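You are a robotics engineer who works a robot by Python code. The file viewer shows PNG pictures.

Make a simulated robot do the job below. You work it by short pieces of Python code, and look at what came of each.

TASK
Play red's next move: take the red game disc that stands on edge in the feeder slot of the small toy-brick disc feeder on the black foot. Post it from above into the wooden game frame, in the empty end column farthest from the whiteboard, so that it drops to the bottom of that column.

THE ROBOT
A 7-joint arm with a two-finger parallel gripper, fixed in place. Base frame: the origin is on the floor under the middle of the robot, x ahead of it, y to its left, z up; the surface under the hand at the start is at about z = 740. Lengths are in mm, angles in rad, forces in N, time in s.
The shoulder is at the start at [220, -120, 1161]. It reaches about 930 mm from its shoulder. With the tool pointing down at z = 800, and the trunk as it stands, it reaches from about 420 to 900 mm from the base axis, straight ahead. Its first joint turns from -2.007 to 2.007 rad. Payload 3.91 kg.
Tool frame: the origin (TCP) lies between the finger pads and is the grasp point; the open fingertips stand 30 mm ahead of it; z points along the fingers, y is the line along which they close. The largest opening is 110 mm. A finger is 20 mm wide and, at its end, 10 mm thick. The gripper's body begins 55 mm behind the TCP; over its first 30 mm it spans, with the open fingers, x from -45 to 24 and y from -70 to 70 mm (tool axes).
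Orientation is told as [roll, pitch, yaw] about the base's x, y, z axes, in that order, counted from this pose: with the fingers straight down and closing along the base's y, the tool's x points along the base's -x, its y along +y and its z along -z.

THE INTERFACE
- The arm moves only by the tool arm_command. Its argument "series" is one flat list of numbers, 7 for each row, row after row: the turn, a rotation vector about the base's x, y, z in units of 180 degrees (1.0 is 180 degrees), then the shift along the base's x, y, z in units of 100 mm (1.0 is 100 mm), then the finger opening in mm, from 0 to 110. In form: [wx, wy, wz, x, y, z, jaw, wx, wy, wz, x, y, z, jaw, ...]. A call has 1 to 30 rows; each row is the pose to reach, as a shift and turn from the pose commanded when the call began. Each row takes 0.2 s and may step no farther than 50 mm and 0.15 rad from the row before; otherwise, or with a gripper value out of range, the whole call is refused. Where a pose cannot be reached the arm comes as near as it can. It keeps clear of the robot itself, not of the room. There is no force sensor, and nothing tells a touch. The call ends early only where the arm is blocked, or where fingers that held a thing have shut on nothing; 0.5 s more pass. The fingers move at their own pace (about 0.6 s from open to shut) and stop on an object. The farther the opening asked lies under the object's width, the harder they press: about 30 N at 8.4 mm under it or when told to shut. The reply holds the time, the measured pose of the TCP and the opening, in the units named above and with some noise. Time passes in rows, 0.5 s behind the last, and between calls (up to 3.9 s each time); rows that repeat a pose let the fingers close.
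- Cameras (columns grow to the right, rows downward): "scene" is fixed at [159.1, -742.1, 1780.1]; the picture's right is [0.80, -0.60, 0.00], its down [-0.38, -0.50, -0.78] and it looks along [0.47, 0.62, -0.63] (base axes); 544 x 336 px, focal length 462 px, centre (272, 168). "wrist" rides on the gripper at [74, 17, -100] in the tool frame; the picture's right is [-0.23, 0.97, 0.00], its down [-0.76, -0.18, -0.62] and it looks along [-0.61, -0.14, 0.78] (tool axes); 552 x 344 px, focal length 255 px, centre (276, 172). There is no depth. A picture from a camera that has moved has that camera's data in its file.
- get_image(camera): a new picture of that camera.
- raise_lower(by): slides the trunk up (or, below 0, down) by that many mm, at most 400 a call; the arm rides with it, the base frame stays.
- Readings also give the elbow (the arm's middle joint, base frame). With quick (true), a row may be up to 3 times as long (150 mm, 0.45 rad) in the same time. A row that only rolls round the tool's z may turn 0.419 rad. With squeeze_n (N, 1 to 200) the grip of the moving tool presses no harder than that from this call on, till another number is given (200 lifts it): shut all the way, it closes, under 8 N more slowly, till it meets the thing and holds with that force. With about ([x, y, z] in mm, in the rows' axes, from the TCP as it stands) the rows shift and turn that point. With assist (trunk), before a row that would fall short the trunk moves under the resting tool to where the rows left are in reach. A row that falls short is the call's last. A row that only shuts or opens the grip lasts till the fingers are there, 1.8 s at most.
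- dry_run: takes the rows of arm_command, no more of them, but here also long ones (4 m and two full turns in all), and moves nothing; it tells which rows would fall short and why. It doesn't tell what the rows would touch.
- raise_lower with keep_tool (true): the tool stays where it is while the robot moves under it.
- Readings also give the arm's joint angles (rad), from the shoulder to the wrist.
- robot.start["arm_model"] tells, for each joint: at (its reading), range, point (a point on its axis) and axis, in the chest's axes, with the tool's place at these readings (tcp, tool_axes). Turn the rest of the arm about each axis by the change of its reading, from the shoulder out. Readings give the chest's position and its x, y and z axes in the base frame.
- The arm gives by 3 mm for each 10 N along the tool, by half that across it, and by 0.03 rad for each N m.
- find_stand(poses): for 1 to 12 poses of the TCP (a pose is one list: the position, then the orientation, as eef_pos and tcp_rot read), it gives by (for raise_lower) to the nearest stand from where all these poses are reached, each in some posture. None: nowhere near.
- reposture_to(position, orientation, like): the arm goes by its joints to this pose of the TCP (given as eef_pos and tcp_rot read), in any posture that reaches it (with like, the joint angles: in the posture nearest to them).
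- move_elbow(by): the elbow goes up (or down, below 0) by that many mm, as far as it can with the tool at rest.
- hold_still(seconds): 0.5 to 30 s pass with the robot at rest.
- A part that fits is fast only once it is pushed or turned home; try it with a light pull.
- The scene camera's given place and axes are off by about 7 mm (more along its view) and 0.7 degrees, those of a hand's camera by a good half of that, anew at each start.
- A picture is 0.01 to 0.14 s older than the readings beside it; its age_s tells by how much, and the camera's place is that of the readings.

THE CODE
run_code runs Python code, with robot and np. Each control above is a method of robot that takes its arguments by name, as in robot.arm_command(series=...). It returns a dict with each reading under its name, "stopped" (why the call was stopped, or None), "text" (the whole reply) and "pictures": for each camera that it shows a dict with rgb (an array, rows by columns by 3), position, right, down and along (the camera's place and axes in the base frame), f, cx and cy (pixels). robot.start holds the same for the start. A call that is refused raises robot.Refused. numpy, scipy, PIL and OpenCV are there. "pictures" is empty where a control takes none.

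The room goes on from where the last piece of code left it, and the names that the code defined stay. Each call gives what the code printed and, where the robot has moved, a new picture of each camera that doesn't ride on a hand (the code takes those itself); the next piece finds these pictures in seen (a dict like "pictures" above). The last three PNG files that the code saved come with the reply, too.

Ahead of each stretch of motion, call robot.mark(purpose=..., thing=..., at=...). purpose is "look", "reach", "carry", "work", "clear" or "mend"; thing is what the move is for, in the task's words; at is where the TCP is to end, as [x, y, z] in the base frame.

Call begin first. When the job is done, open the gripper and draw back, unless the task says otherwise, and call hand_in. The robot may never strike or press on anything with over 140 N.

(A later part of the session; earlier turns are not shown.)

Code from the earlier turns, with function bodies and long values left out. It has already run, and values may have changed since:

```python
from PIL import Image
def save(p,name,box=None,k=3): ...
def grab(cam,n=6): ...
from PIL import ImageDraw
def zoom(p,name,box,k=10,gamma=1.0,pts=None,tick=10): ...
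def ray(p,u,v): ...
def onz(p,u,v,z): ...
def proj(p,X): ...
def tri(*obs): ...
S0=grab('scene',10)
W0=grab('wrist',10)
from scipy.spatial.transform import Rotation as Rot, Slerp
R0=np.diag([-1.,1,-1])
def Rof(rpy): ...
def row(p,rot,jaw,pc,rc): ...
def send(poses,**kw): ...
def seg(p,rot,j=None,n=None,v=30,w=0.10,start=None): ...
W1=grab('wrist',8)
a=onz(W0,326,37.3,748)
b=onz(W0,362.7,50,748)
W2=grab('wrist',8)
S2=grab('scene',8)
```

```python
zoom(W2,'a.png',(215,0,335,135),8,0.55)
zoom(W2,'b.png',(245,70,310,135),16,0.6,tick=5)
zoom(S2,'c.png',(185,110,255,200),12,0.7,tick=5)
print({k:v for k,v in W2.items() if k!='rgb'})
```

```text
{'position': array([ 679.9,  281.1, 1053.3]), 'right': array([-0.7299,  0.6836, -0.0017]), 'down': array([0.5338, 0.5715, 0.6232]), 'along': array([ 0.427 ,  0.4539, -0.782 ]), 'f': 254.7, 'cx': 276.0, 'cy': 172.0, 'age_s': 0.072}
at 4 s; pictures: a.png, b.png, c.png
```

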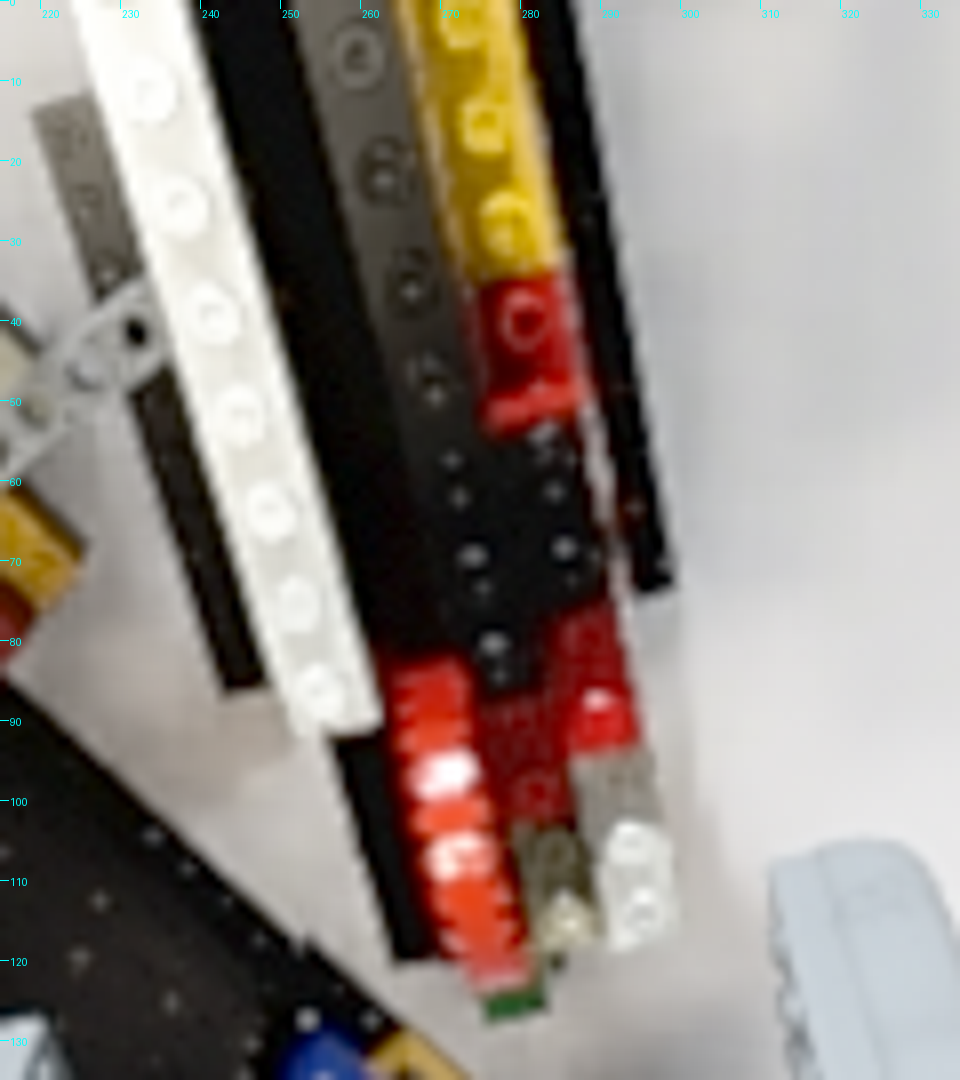

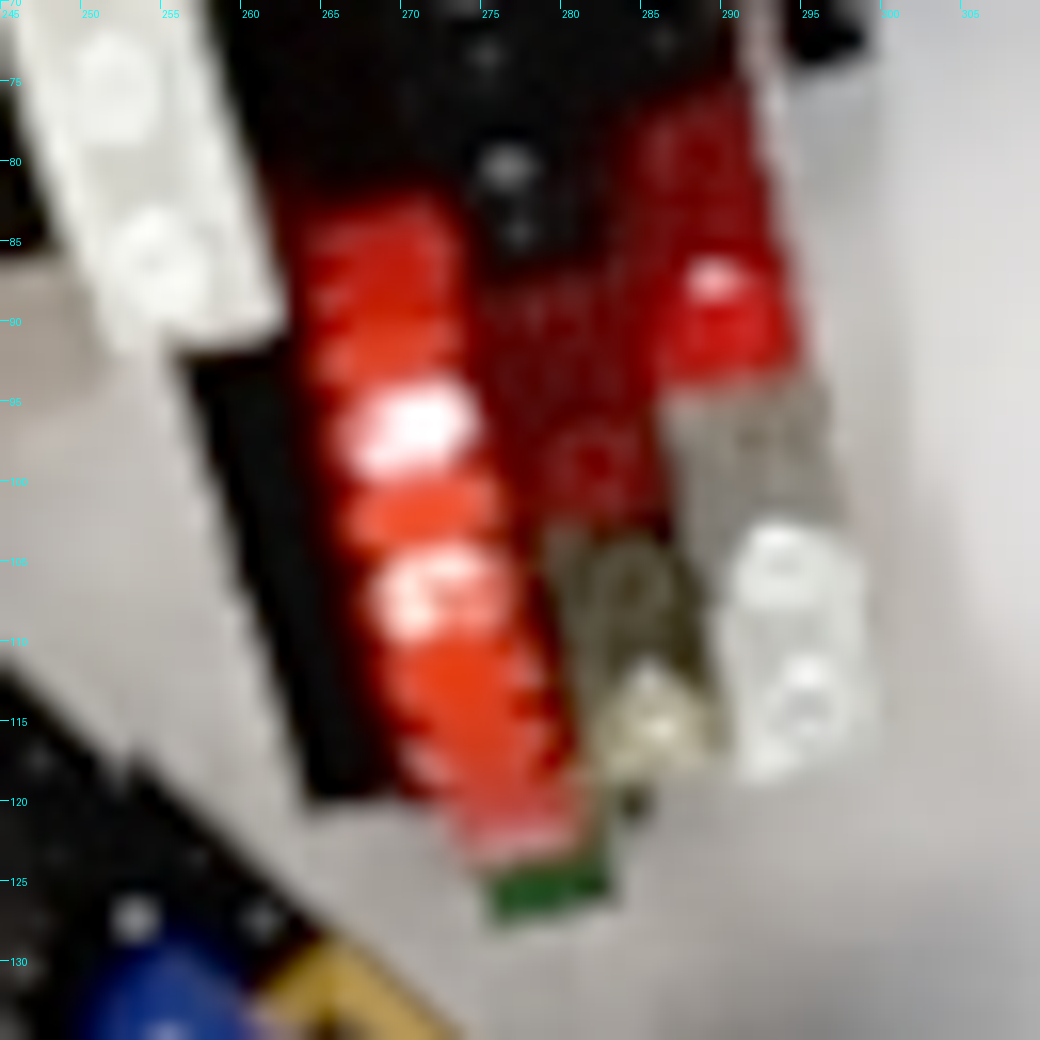

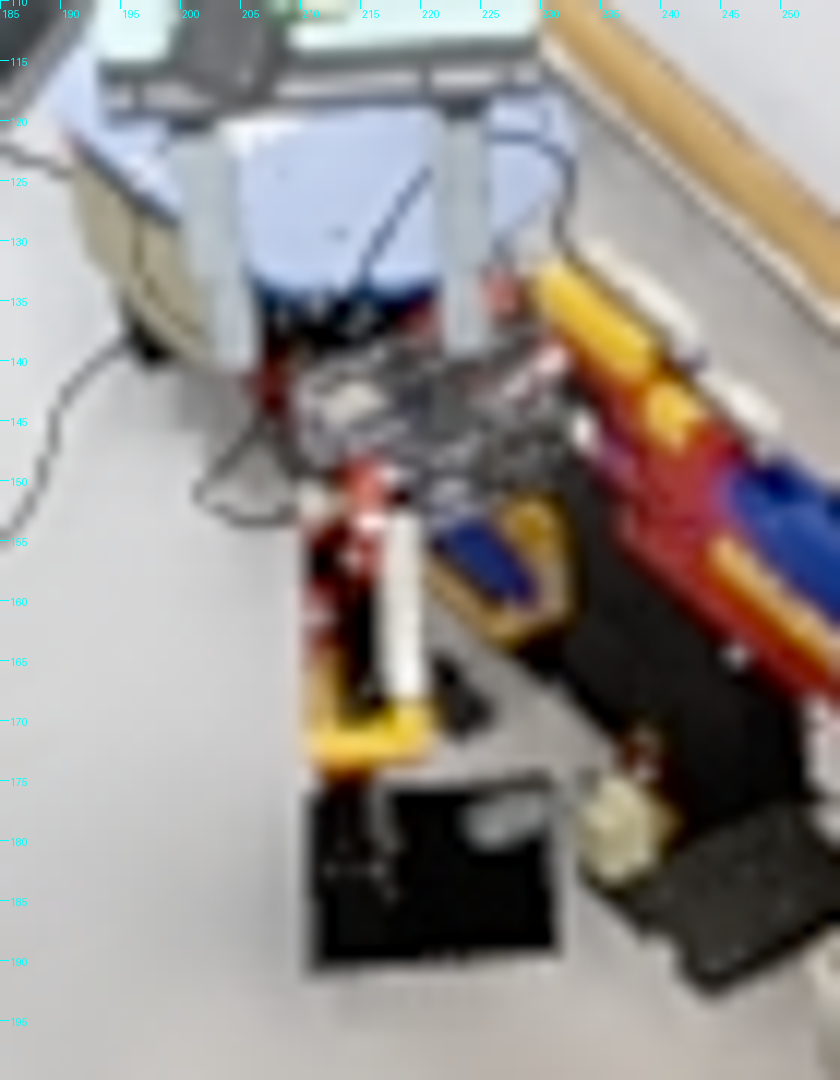

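```python
# nominal camera mount in the tool frame
def camR(p): return np.stack([p['right'],p['down'],p['along']],1)
for Wk,pos,rpy in [(W0,[632.4,214.2,1183.0],[.002,.002,0]),(W1,[692.1,300.7,1030.7],[0,.005,.651]),(W2,[731.2,335.4,952.5],[-.001,-.002,1.047])]:
    Rt=Rof(rpy).as_matrix()@R0
    print((Rt.T@(Wk['position']-pos)).round(1)); print((Rt.T@camR(Wk)).T.round(4))
al=np.array([-0.6066,-0.1405,0.7826]);al/=np.linalg.norm(al);ri=np.cross(al,[0,0,1.]);ri/=np.linalg.norm(ri);dn=np.cross(al,ri);print(ri,dn)
TC={'position':np.array([74,17,-100.]),'right':ri,'down':dn,'along':al,'f':254.7,'cx':276.,'cy':172.}
ims=[]
for Wk,o in[(W0,110),(W1,80),(W2,50)]:
    for sg in(-1,1):
        pts=proj(TC,[[x,sg*(o/2+t),z] for x in(10,-10) for t in(0,10) for z in(30,0)])
        c=pts[0].astype(int); zoom(Wk,'t.png',(c[0]-25,c[1]-12,c[0]+25,c[1]+38),10,0.7,pts,tick=5); ims.append(Image.open('t.png').copy())
M=Image.new('RGB',(1500,1000))
for i,im in enumerate(ims): M.paste(im,(i//2*500,i%2*500))
M.save('a.png')
import os; os.remove('t.png')
```

```text
[  73.5   18.6 -100.7]
[[-0.2262  0.9741  0.001 ]
 [-0.761  -0.1762 -0.6245]
 [-0.6082 -0.1421  0.7811]]
[ 71.2  17.3 -99.9]
[[-0.2285  0.9736 -0.0013]
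 [-0.7588 -0.179  -0.6262]
 [-0.6099 -0.1422  0.7797]]
[  72.5   17.2 -101. ]
[[-0.2269  0.974   0.0012]
 [-0.7631 -0.177  -0.6215]
 [-0.6051 -0.1419  0.7834]]
[-0.2256453   0.97420953  0.        ] [-0.76235288 -0.17657531 -0.62260681]
at 4 s; pictures: a.png
```

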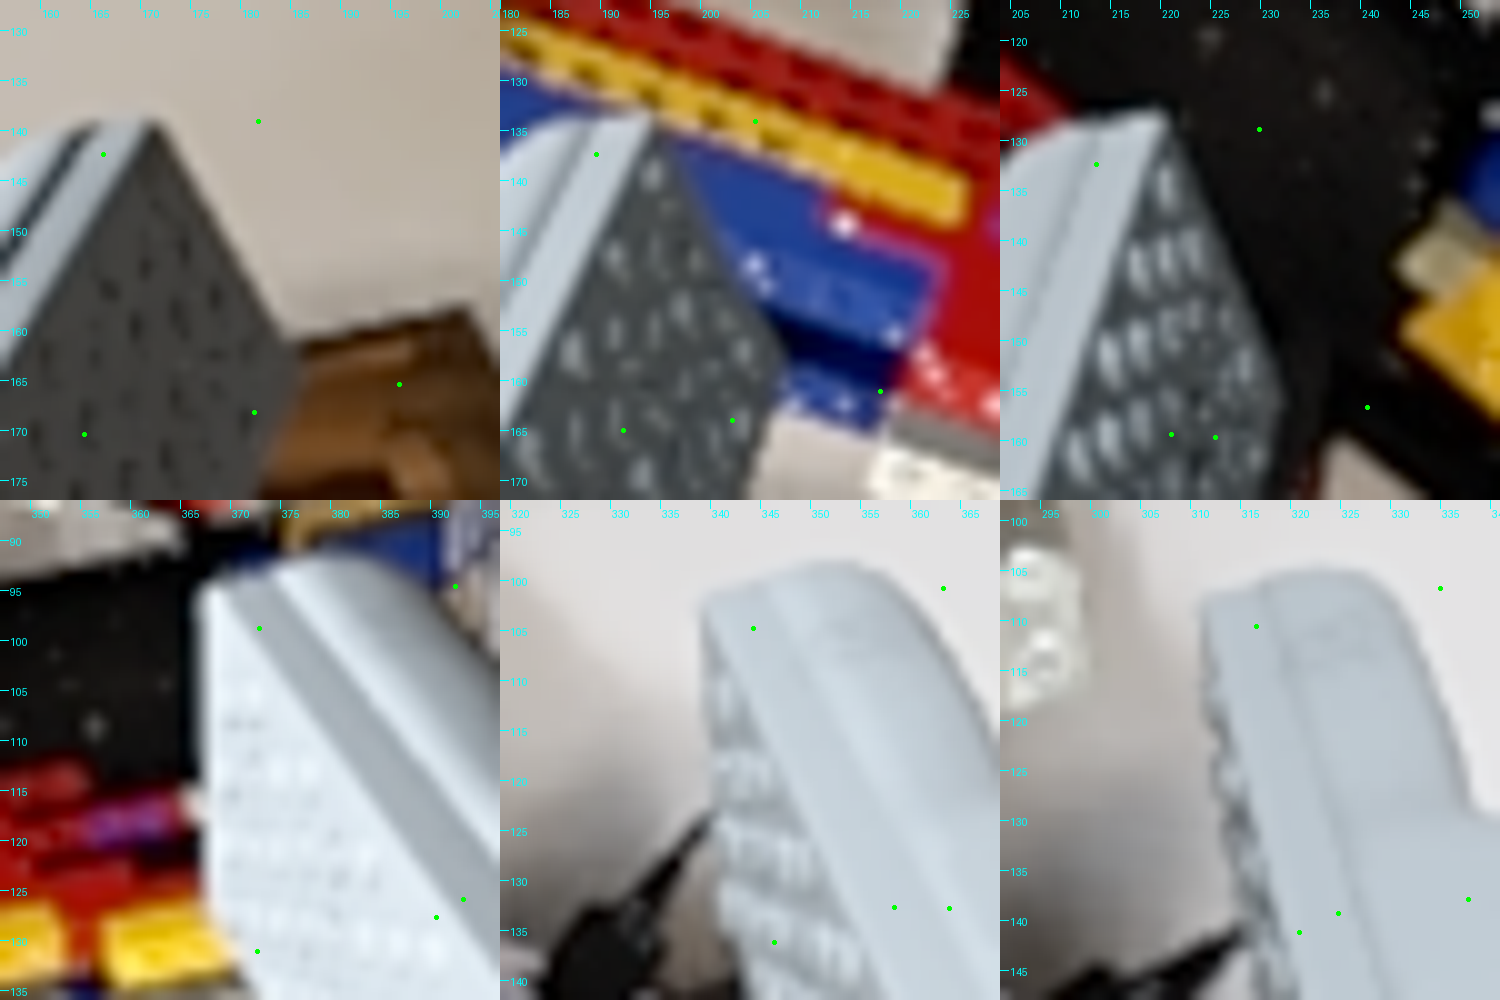

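```python
import cv2
from scipy.optimize import least_squares
from scipy.ndimage import map_coordinates
def raysz(p,uv,z):
    d=p['along']+np.multiply.outer((uv[...,0]-p['cx'])/p['f'],p['right'])+np.multiply.outer((uv[...,1]-p['cy'])/p['f'],p['down'])
    return p['position']+d*((z-p['position'][2])/d[...,2])[...,None]
def samp(img,uv): return cv2.remap(img,(uv[...,0]-.5).astype('float32'),(uv[...,1]-.5).astype('float32'),cv2.INTER_CUBIC)
def fimg(p,s=0):
    a=(np.clip(p['rgb'],0,255)/255).astype('float32')**0.7
    return cv2.GaussianBlur(a,(0,0),s) if s>0.2 else a
def wmask(o):
    m=np.ones((344,552),'uint8')*255
    cv2.fillPoly(m,[np.array([[0,330],[58,250],[472,185],[552,230],[552,344],[0,344]])],0)
    for sg in(-1,1):
        pts=proj(TC,[[x,sg*(o/2+t)-4.5,z] for x in(12,-11) for t,z in[(0,31),(12,31),(0,-60),(24,-60),(20,0)]])
        cv2.fillConvexPoly(m,cv2.convexHull(pts.astype('int32')),0)
    return m
def match(A,B,mA,mB,h=7,sl=7,zs=np.arange(740,960,12),pts=None,thr=0.88):
    out={}
    ia=fimg(A);cache={}
    for i,(u,v) in enumerate(pts):
        g=np.stack(np.meshgrid(np.arange(-h-sl,h+sl+1)+u,np.arange(-h-sl,h+sl+1)+v),-1)
        T=samp(ia,g[sl:-sl,sl:-sl]);best=(0,)
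        for z in zs:
            X=raysz(A,g,z);uv=proj(B,X);c=uv[h+sl,h+sl]
            if (X[h+sl,h+sl]-B['position'])@B['along']<30: continue
            if not(8<c[0]<mB.shape[1]-8 and 8<c[1]<mB.shape[0]-8) or mB[int(c[1]),int(c[0])]==0: continue
            sc=round(np.linalg.norm(uv[h+sl,h+sl+1]-c)*4)/4
            if sc not in cache: cache[sc]=fimg(B,0.6*np.sqrt(max(sc*sc-1,0)))
            r=cv2.matchTemplate(samp(cache[sc],uv),T,cv2.TM_CCOEFF_NORMED)
            y,x=np.unravel_index(r.argmax(),r.shape)
            if 0<x<2*sl and 0<y<2*sl and r[y,x]>best[0]:
                dx=.5*(r[y,x-1]-r[y,x+1])/(r[y,x-1]-2*r[y,x]+r[y,x+1]);dy=.5*(r[y-1,x]-r[y+1,x])/(r[y-1,x]-2*r[y,x]+r[y+1,x])
                best=(r[y,x],proj(B,raysz(A,np.array([u+x+dx-sl,v+y+dy-sl]),z)),z)
        if best[0]>thr: out[i]=best[1]
    return out
er=lambda m,k=15: cv2.erode(m,np.ones((k,k),'uint8'),borderValue=0)
def corners(A,m,n=150):
    return cv2.goodFeaturesToTrack(fimg(A).mean(2),n,0.03,6,mask=er(m),blockSize=5)[:,0,:]+.5
V={'S':S0,'W0':W0,'W1':W1,'W2':W2}
ms=np.ones((336,544),'uint8')*255; ms[:,:135]=0; ms[:112,:220]=0
MK={'S':ms,'W0':wmask(110),'W1':wmask(80),'W2':wmask(50)}
tracks=[]
def addtracks(a,bs,n=150,**kw):
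    pts=corners(V[a],MK[a],n); tr=[{a:p} for p in pts]
    for b in bs:
        for i,uv in match(V[a],V[b],MK[a],er(MK[b]),pts=pts,**kw).items(): tr[i][b]=uv
    tr=[t for t in tr if len(t)>1]; print(a,len(pts),len(tr),{b:sum(b in t for t in tr) for b in bs}); return tr
tracks+=addtracks('W0',['W1','W2','S']); tracks+=addtracks('W1',['W0','W2','S'])
```

```text
W0 150 62 {'W1': 36, 'W2': 17, 'S': 33}
W1 150 111 {'W0': 83, 'W2': 52, 'S': 24}
at 4 s; pictures: none, as the robot has not moved
```

```python
RC=camR(TC); PC=TC['position']
def mk(pos,R,f,cx,cy): return {'position':pos,'right':R[:,0],'down':R[:,1],'along':R[:,2],'f':f,'cx':cx,'cy':cy}
def toolpose(p):
    Rt=Rot.from_matrix(camR(p)@RC.T).as_matrix(); return p['position']-Rt@PC,Rt
fing=[(110,-1,10,171.5,138.7),(110,-1,-10,186,162),(110,1,10,366.7,94.3),(110,1,-10,367,127),(80,-1,10,195.3,133.2),(80,-1,-10,209,158),(80,1,10,339,102),(80,1,-10,341.5,134),(50,-1,10,220,126.8),(50,-1,-10,232.5,155),(50,1,10,311,108),(50,1,-10,315.5,139)]
def build(x,names):
    tc=mk(PC+x[0:3],Rot.from_rotvec(x[3:6]).as_matrix()@RC,254.7*(1+x[12]),276.,172.)
    C={'S':mk(S0['position']+x[6:9],Rot.from_rotvec(x[9:12]).as_matrix()@camR(S0),461.6*(1+x[13]),272.,168.)};T={}
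    for i,n in enumerate(names):
        e=x[17+6*i:23+6*i];t,Rt=TP[n];t=t+e[:3];Rt=Rot.from_rotvec(e[3:]).as_matrix()@Rt;T[n]=(t,Rt)
        C[n]=mk(t+Rt@tc['position'],Rt@camR(tc),tc['f'],276.,172.)
    return tc,C,T
def solveBA(tracks,x0=None):
    global TP
    names=[n for n in V if n!='S']; TP={n:toolpose(V[n]) for n in names}; alln=['S']+names
    sig=np.array([3]*3+[.005]*3+[6]*3+[.009]*3+[.004,.004,1.5,1,0.7]+([1.]*3+[.002]*3)*len(names))
    UV=np.array([[t.get(n,(0,0)) for n in alln] for t in tracks],float);Mm=np.array([[n in t for n in alln] for t in tracks],float)
    def pts(C):
        D=[];O=[]
        for j,n in enumerate(alln):
            p=C[n];d=p['along']+np.outer((UV[:,j,0]-p['cx'])/p['f'],p['right'])+np.outer((UV[:,j,1]-p['cy'])/p['f'],p['down']);D.append(d/np.linalg.norm(d,axis=1)[:,None]);O.append(p['position'])
        D=np.stack(D,1);O=np.array(O);Pm=np.eye(3)-D[...,None]*D[...,None,:];w=Mm.copy();F=np.array([C[n]['f'] for n in alln])
        for it in range(3):
            A=(Pm*w[...,None,None]).sum(1);b=(np.einsum('tnij,nj->tni',Pm,O)*w[...,None]).sum(1)
            A[:,2,2]+=1e-4;b[:,2]+=1e-4*800
            X=np.linalg.solve(A,b[...,None])[...,0];w=Mm*(F/np.linalg.norm(X[:,None]-O,axis=2))**2
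        E=np.stack([proj(C[n],X) for n in alln],1)-UV
        return X,E*Mm[...,None]
    def res(y):
        x=y*sig;tc,C,T=build(x,names);X,E=pts(C)
        e=np.sqrt((E**2).sum((1,2)))/0.5+1e-9; Ew=E/0.5*(np.sqrt(np.log1p(e**2))/e)[:,None,None]
        rf=[(proj(tc,[xx+np.sign(xx)*x[16],sg*(o/2+x[14]),30+x[15]])-[u,v])/(np.array([.6,.6]) if xx>0 else np.array([.8,2])) for o,sg,xx,u,v in fing]
        return np.concatenate([y,Ew[Mm>0].ravel(),np.ravel(rf)])
    y0=np.zeros(len(sig))
    if x0 is not None: y0[:len(x0)]=x0/sig[:len(x0)]
    r=least_squares(res,y0,max_nfev=60);x=r.x*sig;tc,C,T=build(x,names);X,E=pts(C)
    for n in C:C[n]['rgb']=V[n]['rgb']
    e=np.sqrt((E**2).sum((1,2)));sd=np.sqrt(np.diag(np.linalg.inv(r.jac.T@r.jac)))*sig
    print('median err',np.median(e),'inl',(e<1).sum(),len(e));print('mount',x[:3].round(2),x[3:6].round(4),'sd',sd[:6].round(4));print('scene',x[6:9].round(1),x[9:12].round(4),'misc',x[12:17].round(4));print(x[17:].reshape(-1,6).round(3));print('fing',r.fun[-2*len(fing):].round(1))
    return x,tc,C,T,X,e
np.set_printoptions(suppress=True,linewidth=160)
man={'wfr':{'W0':(355.7,82),'W1':(280.3,109.5),'W2':(263,90.5)},'wfl':{'W0':(352.5,87.2),'W1':(274,113.2),'W2':(251.7,92.3)},
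'tan_out':{'W0':(378.5,71.5),'W1':(313.3,115),'W2':(300,117.5)},'tan_in':{'W0':(376,76.5),'W1':(308,119),'W2':(291,119)},
'tan2':{'W0':(374,80.5),'W1':(303,121.5),'W2':(281.7,119.5)},'foot1':{'S':(210.7,190.5),'W0':(326,37.3),'W1':(278.8,32.3)},'foot2':{'W0':(362.7,50),'W1':(308.7,80),'W2':(299.5,73.5)},
'green':{'W0':(374.5,83),'W1':(301.5,126),'W2':(279,125.7)},'wfar':{'S':(218.2,152.7),'W0':(354.1,84.6),'W1':(277.1,111.3),'W2':(257.4,91.4)},
'wnear':{'S':(218.5,168.3),'W0':(316.7,72.3),'W1':(238.9,61.5)},'tantop':{'S':(211,151.5),'W1':(307.5,112.5),'W2':(294.5,109.5)}}
xb,tc,C,T,X,e=solveBA(tracks+list(man.values()))
for n,a,b in zip(man,X[-len(man):],e[-len(man):]):print(n,a.round(1),b.round(2))
print(np.sort(X[[len(t)>2 and ee<1 for t,ee in zip(tracks+list(man.values()),e)],2]).round())
```

```text
median err 0.2527545184901115 inl 160 184
mount [-2.42  3.67  0.72] [-0.0042 -0.0042  0.004 ] sd [0.7167 0.4765 1.3559 0.0026 0.0026 0.0024]
scene [ 2.3  1.6 -1.2] [-0.0009  0.002   0.0038] misc [-0.0011  0.0017  1.0217 -0.0973 -0.1808]
[[-0.022 -0.1    0.247 -0.    -0.    -0.001]
 [-0.291 -0.329  0.201 -0.    -0.     0.   ]
 [ 0.251  0.386 -0.431  0.     0.    -0.   ]]
fing [ 0.4 -1.   0.8  1.1  1.   1.5  0.9  0.3  0.4 -0.6 -0.3  0.8 -0.8 -0.8 -0.3 -0.5 -0.   1.2 -1.2  0.  -0.7 -0.6 -0.  -0.4]
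wfr [732.5 330.1 870.3] 0.71
wfl [739.5 325.4 870.2] 0.23
tan_out [732.  373.7 850. ] 0.58
tan_in [738.8 369.7 850.2] 0.42
tan2 [749.1 369.4 838.3] 0.79
foot1 [684.2 308.1 745. ] 0.24
foot2 [723.9 375.7 745.4] 0.43
green [751.6 368.2 847.3] 0.48
wfar [736.9 328.3 867.8] 0.54
wnear [707.5 272.5 855.1] 1.43
tantop [729.9 363.8 853.9] 0.49
[740. 742. 742. 742. 742. 744. 745. 745. 746. 747. 749. 761. 764. 765. 765. 775. 776. 776. 777. 780. 780. 780. 784. 784. 784. 787. 788. 788. 791. 792. 792.
 794. 794. 794. 800. 804. 838. 847. 848. 848. 848. 850. 850. 852. 854. 855. 856. 859. 861. 862. 863. 864. 865. 865. 867. 868. 870. 870. 871. 873. 875. 877.
 877. 878. 879.]
at 4 s; pictures: none, as the robot has not moved
```

```python
def ortho(p,name,c,half,k=8,ax=((1,0,0),(0,1,0)),gamma=0.7,tick=10):
    hx,hy=half if np.ndim(half) else (half,half)
    a=(np.arange(int(2*hx*k))+.5)/k-hx;b=hy-(np.arange(int(2*hy*k))+.5)/k
    G=np.array(c,float)+a[None,:,None]*np.array(ax[0])+b[:,None,None]*np.array(ax[1])
    im=samp((np.clip(p['rgb'],0,255)/255).astype('float32'),proj(p,G));im=Image.fromarray((255*np.clip(im,0,1)**gamma).astype('uint8'));d=ImageDraw.Draw(im)
    for t in range(-int(hx//tick)*tick,int(hx)+1,tick): d.line([((t+hx)*k,0),((t+hx)*k,8)],fill=(0,255,255));d.text(((t+hx)*k+2,8),str(t),fill=(0,255,255))
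    for t in range(-int(hy//tick)*tick,int(hy)+1,tick): d.line([(0,(hy-t)*k),(8,(hy-t)*k)],fill=(0,255,255));d.text((10,(hy-t)*k-4),str(t),fill=(0,255,255))
    if name: im.save(name)
    return im
def mosaic(ims,name,cols):
    w,h=ims[0].size;M=Image.new('RGB',(w*cols,h*-(-len(ims)//cols)))
    for i,im in enumerate(ims):M.paste(im,(i%cols*w,i//cols*h))
    M.save(name)
ct=tri((C['S'],274.8,200.3),(C['W0'],260.5,121.8),(C['W1'],136,78.7));print(ct)
c2=tri((C['S'],235,251),(C['W0'],174.5,29));print(c2)
mosaic([ortho(C['W1'],None,ct[0],25),ortho(C['W0'],None,ct[0],25),ortho(C['S'],None,ct[0],25),ortho(C['W0'],None,c2[0],25),ortho(C['S'],None,c2[0],25)],'a.png',3)
th=np.radians(59.7);es=np.array([np.cos(th),np.sin(th),0]);et=np.array([-np.sin(th),np.cos(th),0]);ez=np.array([0,0,1.]);O=np.array([738.,345,0])
F=lambda X:np.array([(X-O)@es,(X-O)@et,X[...,2]]).T
for t,Xi,ee in zip(tracks+list(man.values()),X,e):
    f=F(Xi)
    if abs(f[1])<35 and -100<f[0]<45 and f[2]>810 and len(t)>2: print(f.round(1),round(ee,2),{k:np.round(v,1).tolist() for k,v in t.items()})
st=np.array([(233.5,11.5),(237.5,25.7),(241.3,39.3),(245,51.8),(248.7,64),(252,75.7),(255,86.7)])
def rs(q): 
    d=np.array([np.cos(q[3])*np.cos(q[4]),np.sin(q[3])*np.cos(q[4]),np.sin(q[4])]);return (proj(C['W2'],q[:3]+np.outer(np.arange(-6,1)*8,d))-st).ravel()
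r=least_squares(rs,[735,325,868,1.04,0]);print(F(r.x[:3]),np.degrees(r.x[3:]),r.fun.round(1))
```

```text
(array([825.8, 139.1, 747.4]), [array([-0.1,  0.1]), array([-0.1,  0.1]), array([0.1, 0.3])])
(array([604.4,  35.7, 748.7]), [array([-0.,  0.]), array([0. , 0.1])])
[-12.3  -6.7 861.9] 0.12 {'W0': [354.5, 83.5], 'W1': [279.2, 110.3], 'W2': [259.5, 91.7]}
[ -8.7   2.  864.4] 0.23 {'W0': [359.5, 79.5], 'W1': [287.4, 109.6], 'W2': [271.7, 94.8]}
[-27.5   7.7 864.9] 0.67 {'W0': [350.5, 72.5], 'W1': [281.6, 93.4], 'W2': [273.5, 68.9]}
[ -8.    1.8 863. ] 0.26 {'W1': [287.5, 109.5], 'W0': [359.3, 79.3], 'W2': [271.8, 95.2]}
[-16.3  -5.1 865.5] 0.46 {'W1': [278.5, 108.5], 'W0': [353.5, 82.4], 'W2': [259.9, 87.8]}
[ -5.1  17.7 860.8] 0.5 {'W1': [300.5, 102.5], 'W0': [365.3, 70.0], 'W2': [292.7, 93.4]}
[  6.2  16.1 856.1] 0.31 {'W1': [304.5, 109.5], 'W0': [370.1, 72.1], 'W2': [292.9, 104.6]}
[-15.6  -2.8 870.3] 0.71 {'W0': [355.7, 82.0], 'W1': [280.3, 109.5], 'W2': [263.0, 90.5]}
[-16.2 -11.2 870.2] 0.23 {'W0': [352.5, 87.2], 'W1': [274.0, 113.2], 'W2': [251.7, 92.3]}
[ 21.7  19.7 850. ] 0.58 {'W0': [378.5, 71.5], 'W1': [313.3, 115.0], 'W2': [300.0, 117.5]}
[ 21.7  11.8 850.2] 0.42 {'W0': [376.0, 76.5], 'W1': [308, 119], 'W2': [291, 119]}
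[ 26.6   2.7 838.3] 0.79 {'W0': [374.0, 80.5], 'W1': [303.0, 121.5], 'W2': [281.7, 119.5]}
[ 26.9  -0.1 847.3] 0.48 {'W0': [374.5, 83.0], 'W1': [301.5, 126.0], 'W2': [279.0, 125.7]}
[-15.   -7.4 867.8] 0.54 {'S': [218.2, 152.7], 'W0': [354.1, 84.6], 'W1': [277.1, 111.3], 'W2': [257.4, 91.4]}
[-78.  -10.2 855.1] 1.43 {'S': [218.5, 168.3], 'W0': [316.7, 72.3], 'W1': [238.9, 61.5]}
[ 12.1  16.5 853.9] 0.49 {'S': [211.0, 151.5], 'W1': [307.5, 112.5], 'W2': [294.5, 109.5]}
[-18.79462871  -8.0445723  867.5584851 ] [60.58696356  4.96859026] [-0.1  0.   0.  -0.   0.1 -0.2  0.1  0.1 -0.1  0.1 -0.1 -0.1  0.1 -0. ]
at 4 s; pictures: a.png
```

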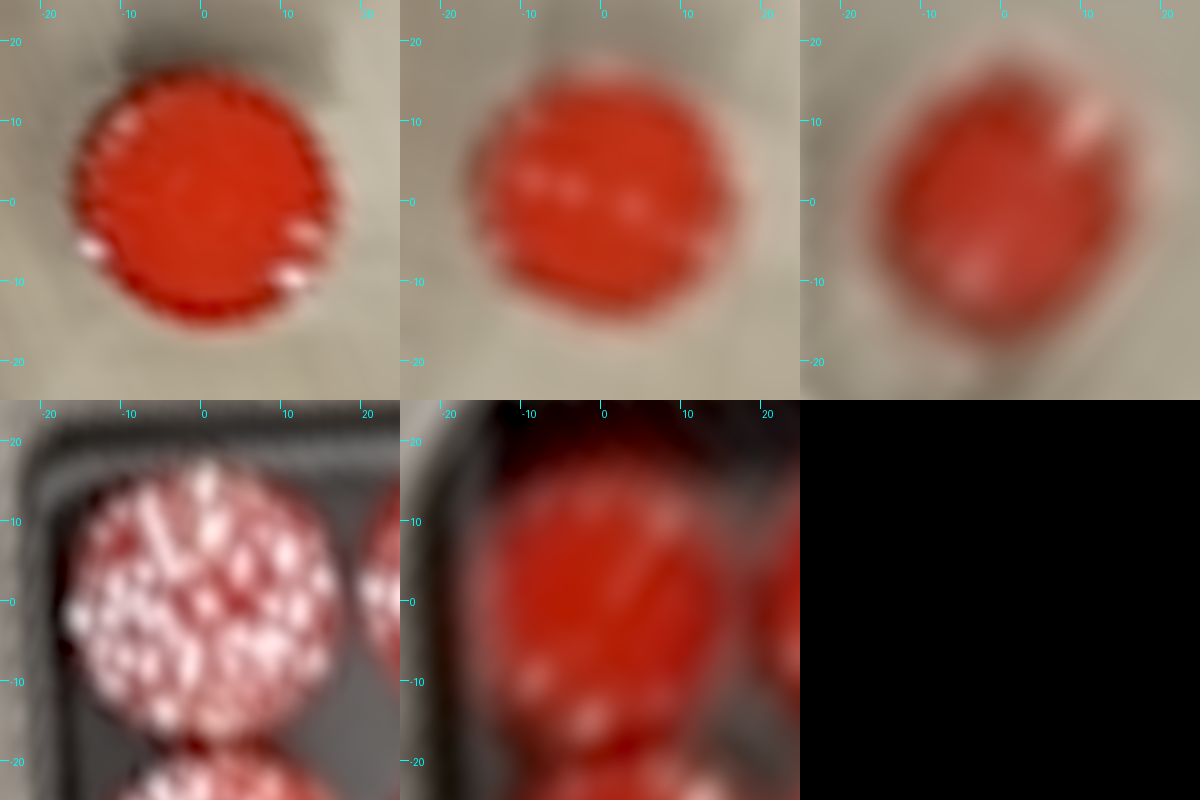

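```python
def discpts(c,n,R=16,th=8,m=72):
    n=np.array(n,float);n/=np.linalg.norm(n);a=np.cross(n,[0,0,1.]);a/=np.linalg.norm(a);b=np.cross(a,n);ph=np.linspace(0,2*np.pi,m,endpoint=False)
    ring=R*(np.outer(np.cos(ph),a)+np.outer(np.sin(ph),b));return np.vstack([c+ring+n*th/2,c+ring-n*th/2])
o,d1=ray(C['W2'],268.5,82.3);_,d2=ray(C['W2'],277.7,124);ang=np.arccos(d1@d2);dm=(d1+d2)/np.linalg.norm(d1+d2);print('by size',F(o+dm*16/np.sin(ang/2)))
uv=proj(C['W2'],o+dm*200);cd=tri((C['W2'],*uv),(C['S'],215.3,152.8));print(cd,F(cd[0]))
cd2=tri((C['W2'],*uv),(C['S'],215.3,152.8),(C['W1'],290.3,114.3),(C['W0'],362.5,81.5));print(cd2,F(cd2[0]))
cdisc=o+dm*((cd[0][2]-o[2])/dm[2]);print(cdisc,F(cdisc))
def zim(p,c,half,k,pts,gamma=.7,r=1):
    box=(int(c[0])-half,int(c[1])-half,int(c[0])+half,int(c[1])+half)
    im=Image.fromarray((255*(np.clip(p['rgb'],0,255)/255)**gamma).astype('uint8')).crop(box).resize((2*half*k,2*half*k),Image.BICUBIC);d=ImageDraw.Draw(im)
    for u,v in pts:
        x,y=(u-box[0])*k,(v-box[1])*k;d.ellipse([x-r,y-r,x+r,y+r],fill=(0,255,0))
    return im
mosaic([zim(C[n],proj(C[n],cdisc),h,300//h,proj(C[n],discpts(cdisc,et))) for n,h in[('S',12),('W0',15),('W1',20),('W2',30)]],'a.png',2)
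print('post',tri((C['S'],344,173.5),(C['W0'],193,225.5)),'div1',tri((C['S'],354.8,181.7),(C['W0'],173,227.8)))
for z in(915,920):print([onz(C['S'],u,v,z).round(1) for u,v in[(346,174.7),(354.8,181.7),(364.5,188.7),(374.5,195.3),(384.6,203),(395.7,210.7)]])
```

```text
by size [ -1.76295625   1.50487021 864.45139116]
(array([737.7, 347.3, 855.6]), [array([ 0.9, -0.5]), array([ 0.2, -0.1])]) [  1.83445148   1.4194322  855.6       ]
(array([738.1, 345.9, 857.2]), [array([-0.6, -0.5]), array([ 0.5, -0.3]), array([ 0.3, -0.6]), array([ 0.4, -0.9])]) [  0.82750876   0.36773531 857.2       ]
[738.52834173 347.01261267 855.6       ] [  2.00424382   0.55925079 855.6       ]
post (array([944.2, -38.4, 922.3]), [array([ 0.3, -0.4]), array([-0.1, -0.7])]) div1 (array([941.7, -84.2, 922.9]), [array([ 0.1, -0.1]), array([-0. , -0.2])])
[array([949.8, -40.7, 915. ]), array([948.2, -78.5, 915. ]), array([ 948.8, -116.4,  915. ]), array([ 951.1, -152.3,  915. ]), array([ 950.4, -190.2,  915. ]), array([ 951.8, -228.3,  915. ])]
[array([945.2, -44.8, 920. ]), array([943.7, -82.3, 920. ]), array([ 944.2, -120. ,  920. ]), array([ 946.5, -155.7,  920. ]), array([ 945.8, -193.4,  920. ]), array([ 947.2, -231.3,  920. ])]
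at 4 s; pictures: a.png
```

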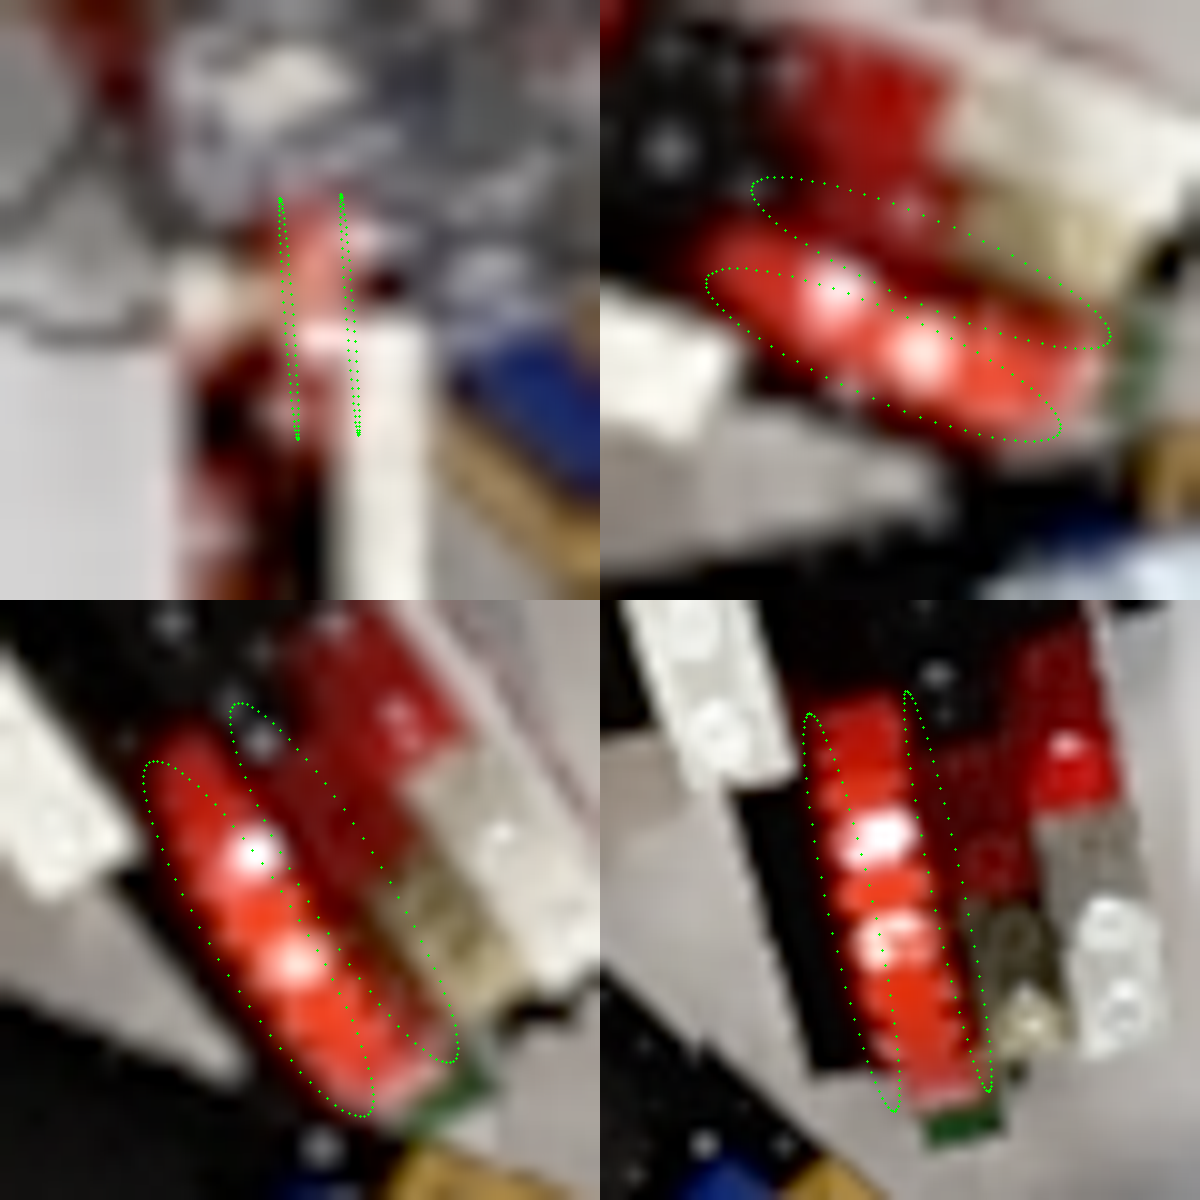

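```python
robot.mark(purpose='reach',thing='red game disc in the feeder slot',at=[738.3,346.2,892])
send(seg([738.3,344.2,910],Rof([0,0,1.047]),28,v=18))
W3=grab('wrist',8);S3=grab('scene',8)
save(W3,'w.png'); zoom(W3,'b.png',(220,85,320,185),10,0.6,tick=5); zoom(S3,'c.png',(195,125,240,180),18,0.7,tick=5)
print(toolpose(W3)[0])
```

```text
t: 5.1
eef_pos: [735.2, 344.7, 910.0]
tcp_rot: [-0.001, 0.0, 1.047]
opening: 27.9
joint angles: [-0.628, 1.288, 0.304, 0.773, -0.328, 1.117, -0.185]
elbow: [520.8, 110.2, 1236.1]
joints allow a turn about the tool's z of: [3.491, -2.967]
trunk travel left (down, up): [-736.0, 254.0]
chest position: [221.2, 0.8, 1161.2]
chest axes: [[1.0, 0.0, -0.0011], [0.0, 1.0, -0.0002], [0.0011, 0.0002, 1.0]]
cmd [738.3 344.2 910. ] [0.    0.    1.047] stopped None
[738.02745037 346.18112842 911.3855044 ]
at 5 s; pictures: scene, w.png, b.png, c.png
```

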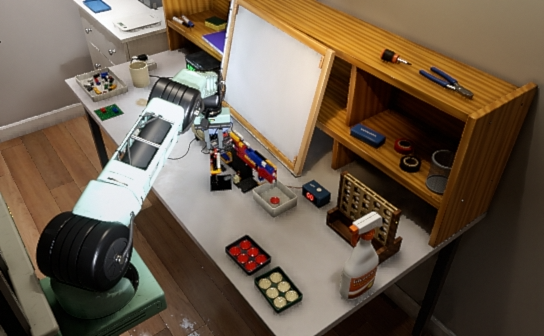

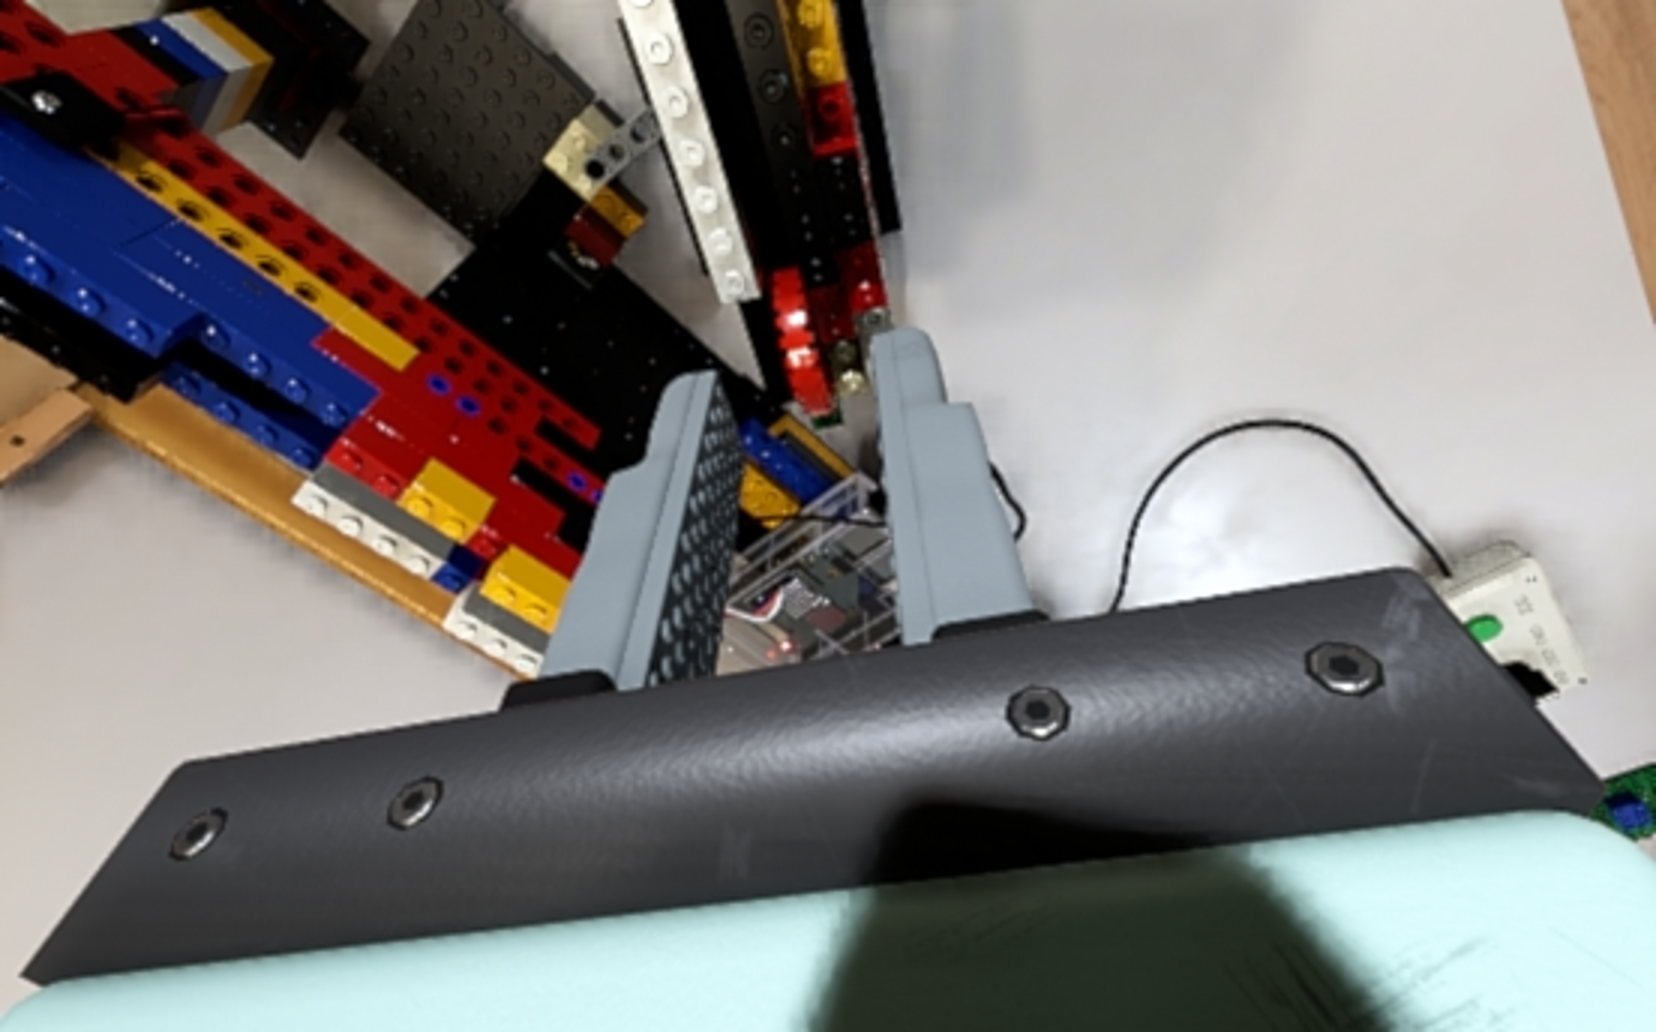

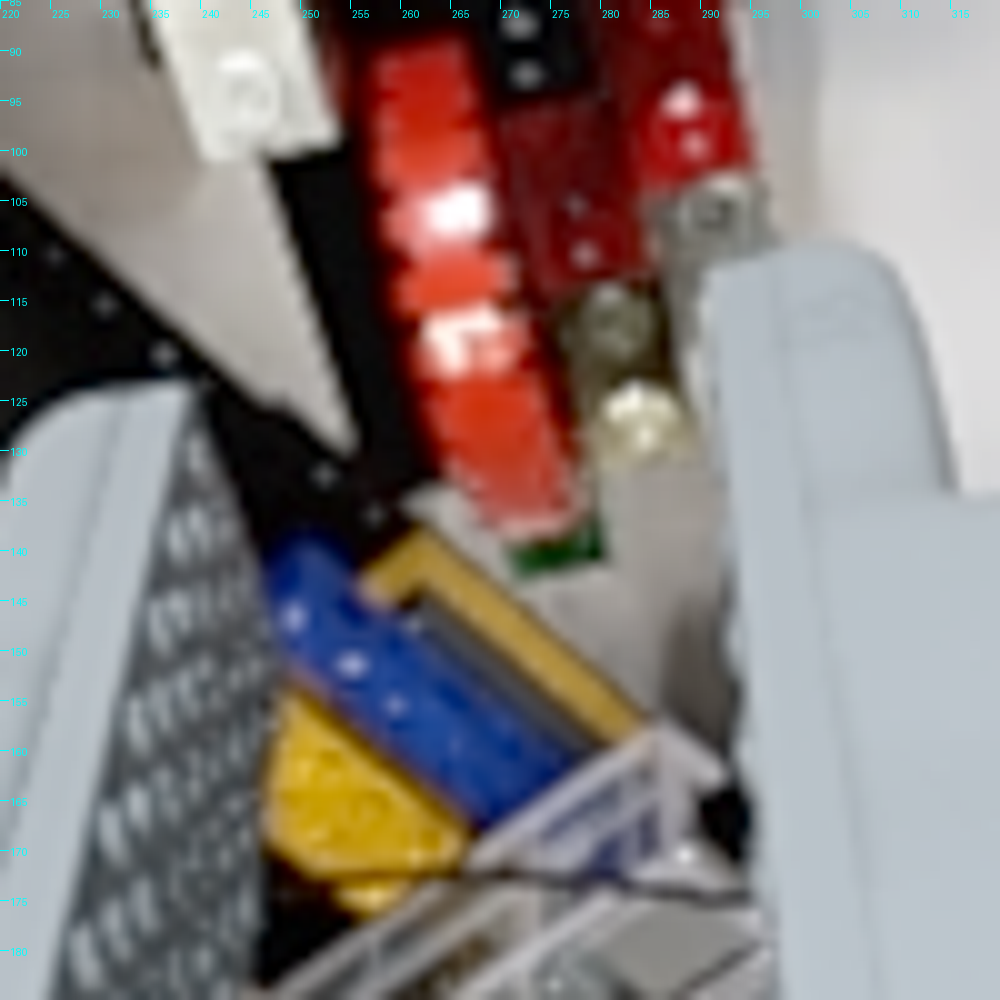

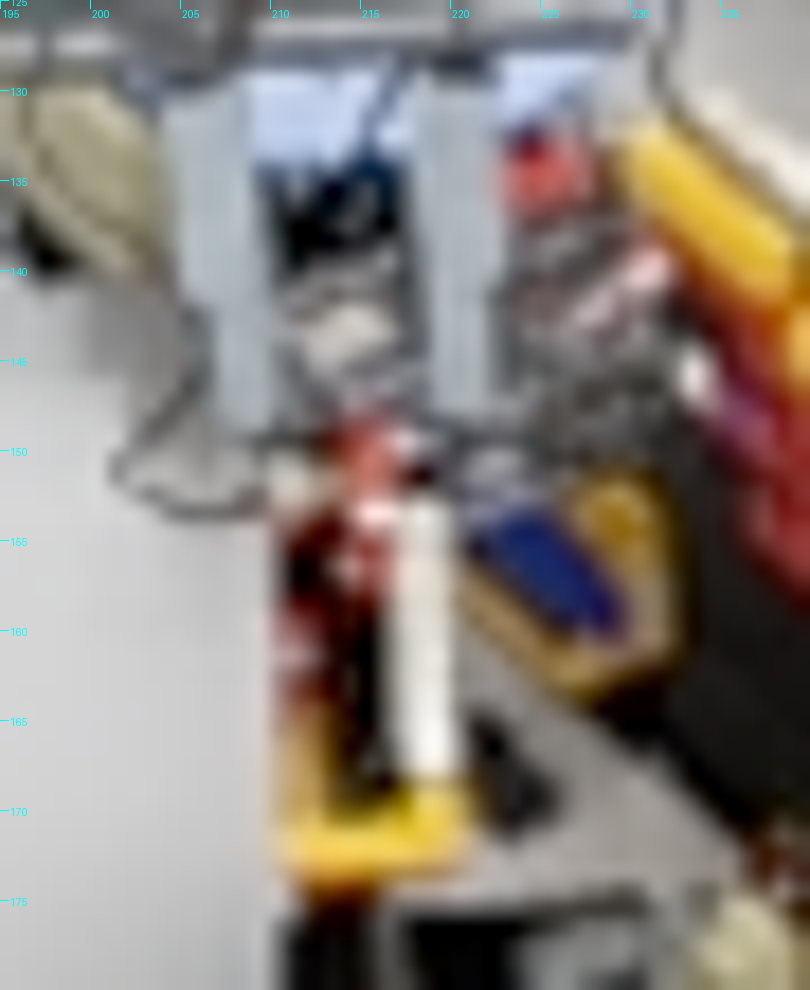

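```python
V['W3']=W3;MK['W3']=wmask(28)
fing+=[(27.9,-1,10,239.3,122.8),(27.9,1,10,290,112.2)]
tracks+=addtracks('W2',['W1','W3'],sl=6)
man['wfr']['W3']=(254.3,99.3);man['wfl']['W3']=(240.3,101.5);man['green']['W3']=(275.7,140.3);man['tan2']['W3']=(279.7,132.3)
xb,tc,C,T,X,e=solveBA(tracks+list(man.values()),xb)
for t,Xi,ee in zip(tracks+list(man.values()),X,e):
    f=F(Xi)
    if abs(f[1])<35 and -100<f[0]<45 and f[2]>810 and 'W3' in t: print(f.round(1),round(ee,2),{k:np.round(v,1).tolist() for k,v in t.items()})
obs=[]
for n,a,b in[('W2',(268.5,82.3),(277.7,124)),('W3',(261.5,88.8),(272.5,138.8))]:
    o,d1=ray(C[n],*a);_,d2=ray(C[n],*b);ang=np.arccos(d1@d2);dm=(d1+d2)/np.linalg.norm(d1+d2);print('by size',F(o+dm*16/np.sin(ang/2)));obs.append((C[n],*proj(C[n],o+200*dm)))
print(F(tri(*obs)[0]));cd=tri(*obs,(C['S'],215.3,152.8));print(cd,F(cd[0]));print('tool',T['W3'][0],F(T['W3'][0]))
t,Rt=T['W3'];tips=np.array([t+Rt@[x,y,30] for x in(10,-10) for y in(-25,-15,15,25)]);print(proj(C['S'],tips).round(1))
st=np.array([(657,48),(676,102),(692,152),(707,198),(721,241),(733,281)])/3
def rs(q): 
    d=np.array([np.cos(q[3])*np.cos(q[4]),np.sin(q[3])*np.cos(q[4]),np.sin(q[4])]);return (proj(C['W3'],q[:3]+np.outer(np.arange(-5,1)*8,d))-st).ravel()
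r=least_squares(rs,[735,325,868,1.04,0]);print(F(r.x[:3]),np.degrees(r.x[3:]),r.fun.round(1))
mosaic([zim(C[n],proj(C[n],cd[0]),h,400//h,proj(C[n],discpts(cd[0],et)),gamma=.4) for n,h in[('W3',40),('W2',40)]],'a.png',2)
```

```text
W2 150 88 {'W1': 53, 'W3': 68}
median err 0.2424025075088325 inl 246 272
mount [-2.84  3.51  1.42] [-0.0042 -0.0043  0.0037] sd [0.6099 0.4238 1.2386 0.0024 0.0024 0.0023]
scene [ 2.6  1.3 -1.4] [-0.0012  0.0019  0.0039] misc [-0.0006  0.0017  0.7069 -0.167  -0.238 ]
[[-0.031 -0.001  0.314 -0.    -0.    -0.001]
 [-0.218 -0.453  0.135 -0.    -0.     0.   ]
 [ 0.614  0.031 -0.608  0.001  0.    -0.   ]
 [-0.438  0.388  0.169 -0.    -0.     0.   ]]
fing [ 0.3 -1.1  0.7  1.   1.2  1.4  1.   0.3  0.5 -0.7 -0.1  0.8 -0.9 -0.9 -0.4 -0.5  0.4  1.  -0.9 -0.  -1.1 -0.6 -0.3 -0.4 -0.7  0.8  0.4 -0.2]
[-10.2  -9.6 859.1] 0.44 {'W2': [257.5, 93.5], 'W1': [278.6, 112.2], 'W3': [248.1, 102.3]}
[ -5.8   1.4 860.3] 0.22 {'W2': [272.5, 96.5], 'W1': [288.4, 109.9], 'W3': [266.9, 106.2]}
[  1.5  -1.2 865.4] 0.45 {'W2': [271.5, 108.5], 'W1': [290.4, 118.4], 'W3': [265.7, 120.8]}
[ -9.3  15.6 859.2] 0.18 {'W2': [289.5, 87.5], 'W1': [297.2, 100.1], 'W3': [288.2, 95.1]}
[ -2.7  -1.7 863. ] 0.22 {'W2': [269.5, 102.5], 'W1': [287.9, 114.8], 'W3': [263.3, 113.5]}
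[-20.1   7.8 871.6] 0.27 {'W2': [276.5, 81.5], 'W3': [271.1, 88.5]}
[-48.1  14.2 837.5] 0.37 {'W2': [276.5, 26.5], 'W3': [271.0, 18.7]}
[-42.   19.2 832.1] 0.23 {'W2': [284.5, 32.5], 'W3': [281.4, 26.3]}
[-25.2  17.  820.8] 0.32 {'W2': [285.5, 52.5], 'W3': [283.1, 51.1]}
[-39.5  14.7 835.4] 0.25 {'W2': [279.5, 38.5], 'W3': [275.1, 33.8]}
[ -2.8  13.7 857.8] 0.39 {'W2': [288.5, 95.5], 'W1': [298.9, 105.1], 'W3': [287.4, 104.5]}
[-16.8  -2.2 864. ] 0.42 {'W2': [264.5, 85.5], 'W1': [280.6, 105.9], 'W3': [256.1, 92.7]}
[ 11.8   2.  858.5] 0.32 {'W2': [278.5, 115.5], 'W3': [274.1, 128.7]}
[-32.8  10.7 846.3] 0.29 {'W2': [276.5, 52.5], 'W3': [271.2, 51.4]}
[-14.9  -3.6 868.3] 0.74 {'W0': [355.7, 82.0], 'W1': [280.3, 109.5], 'W2': [263.0, 90.5], 'W3': [254.3, 99.3]}
[-15.4 -12.  868.1] 0.25 {'W0': [352.5, 87.2], 'W1': [274.0, 113.2], 'W2': [251.7, 92.3], 'W3': [240.3, 101.5]}
[ 26.5   2.5 838.5] 0.92 {'W0': [374.0, 80.5], 'W1': [303.0, 121.5], 'W2': [281.7, 119.5], 'W3': [279.7, 132.3]}
[ 26.1  -0.3 849.1] 0.76 {'W0': [374.5, 83.0], 'W1': [301.5, 126.0], 'W2': [279.0, 125.7], 'W3': [275.7, 140.3]}
by size [ -1.39550226   0.88253898 863.51741725]
by size [  0.34853259  -0.08424056 858.85491634]
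[ -1.15935727   0.59656577 862.5       ]
(array([738.7, 346.9, 854.9]), [array([ 0.4, -0.4]), array([ 1.4, -0.5]), array([ 0.4, -0.1])]) [  1.99362088   0.3542256  854.9       ]
tool [737.58950901 346.56932203 911.55427132] [  1.14784162   1.14618241 911.55427132]
[[222.6 147.6]
 [219.5 147.8]
 [210.2 148.5]
 [207.1 148.7]
 [222.4 144. ]
 [219.3 144.2]
 [210.2 144.9]
 [207.1 145.1]]
[-18.83984788  -8.4894676  866.56721298] [59.44032803 -3.23347267] [ 0.2 -0.1 -0.2  0.  -0.1  0.  -0.1  0.1 -0.1  0.   0.2 -0.1]
at 5 s; pictures: a.png
```

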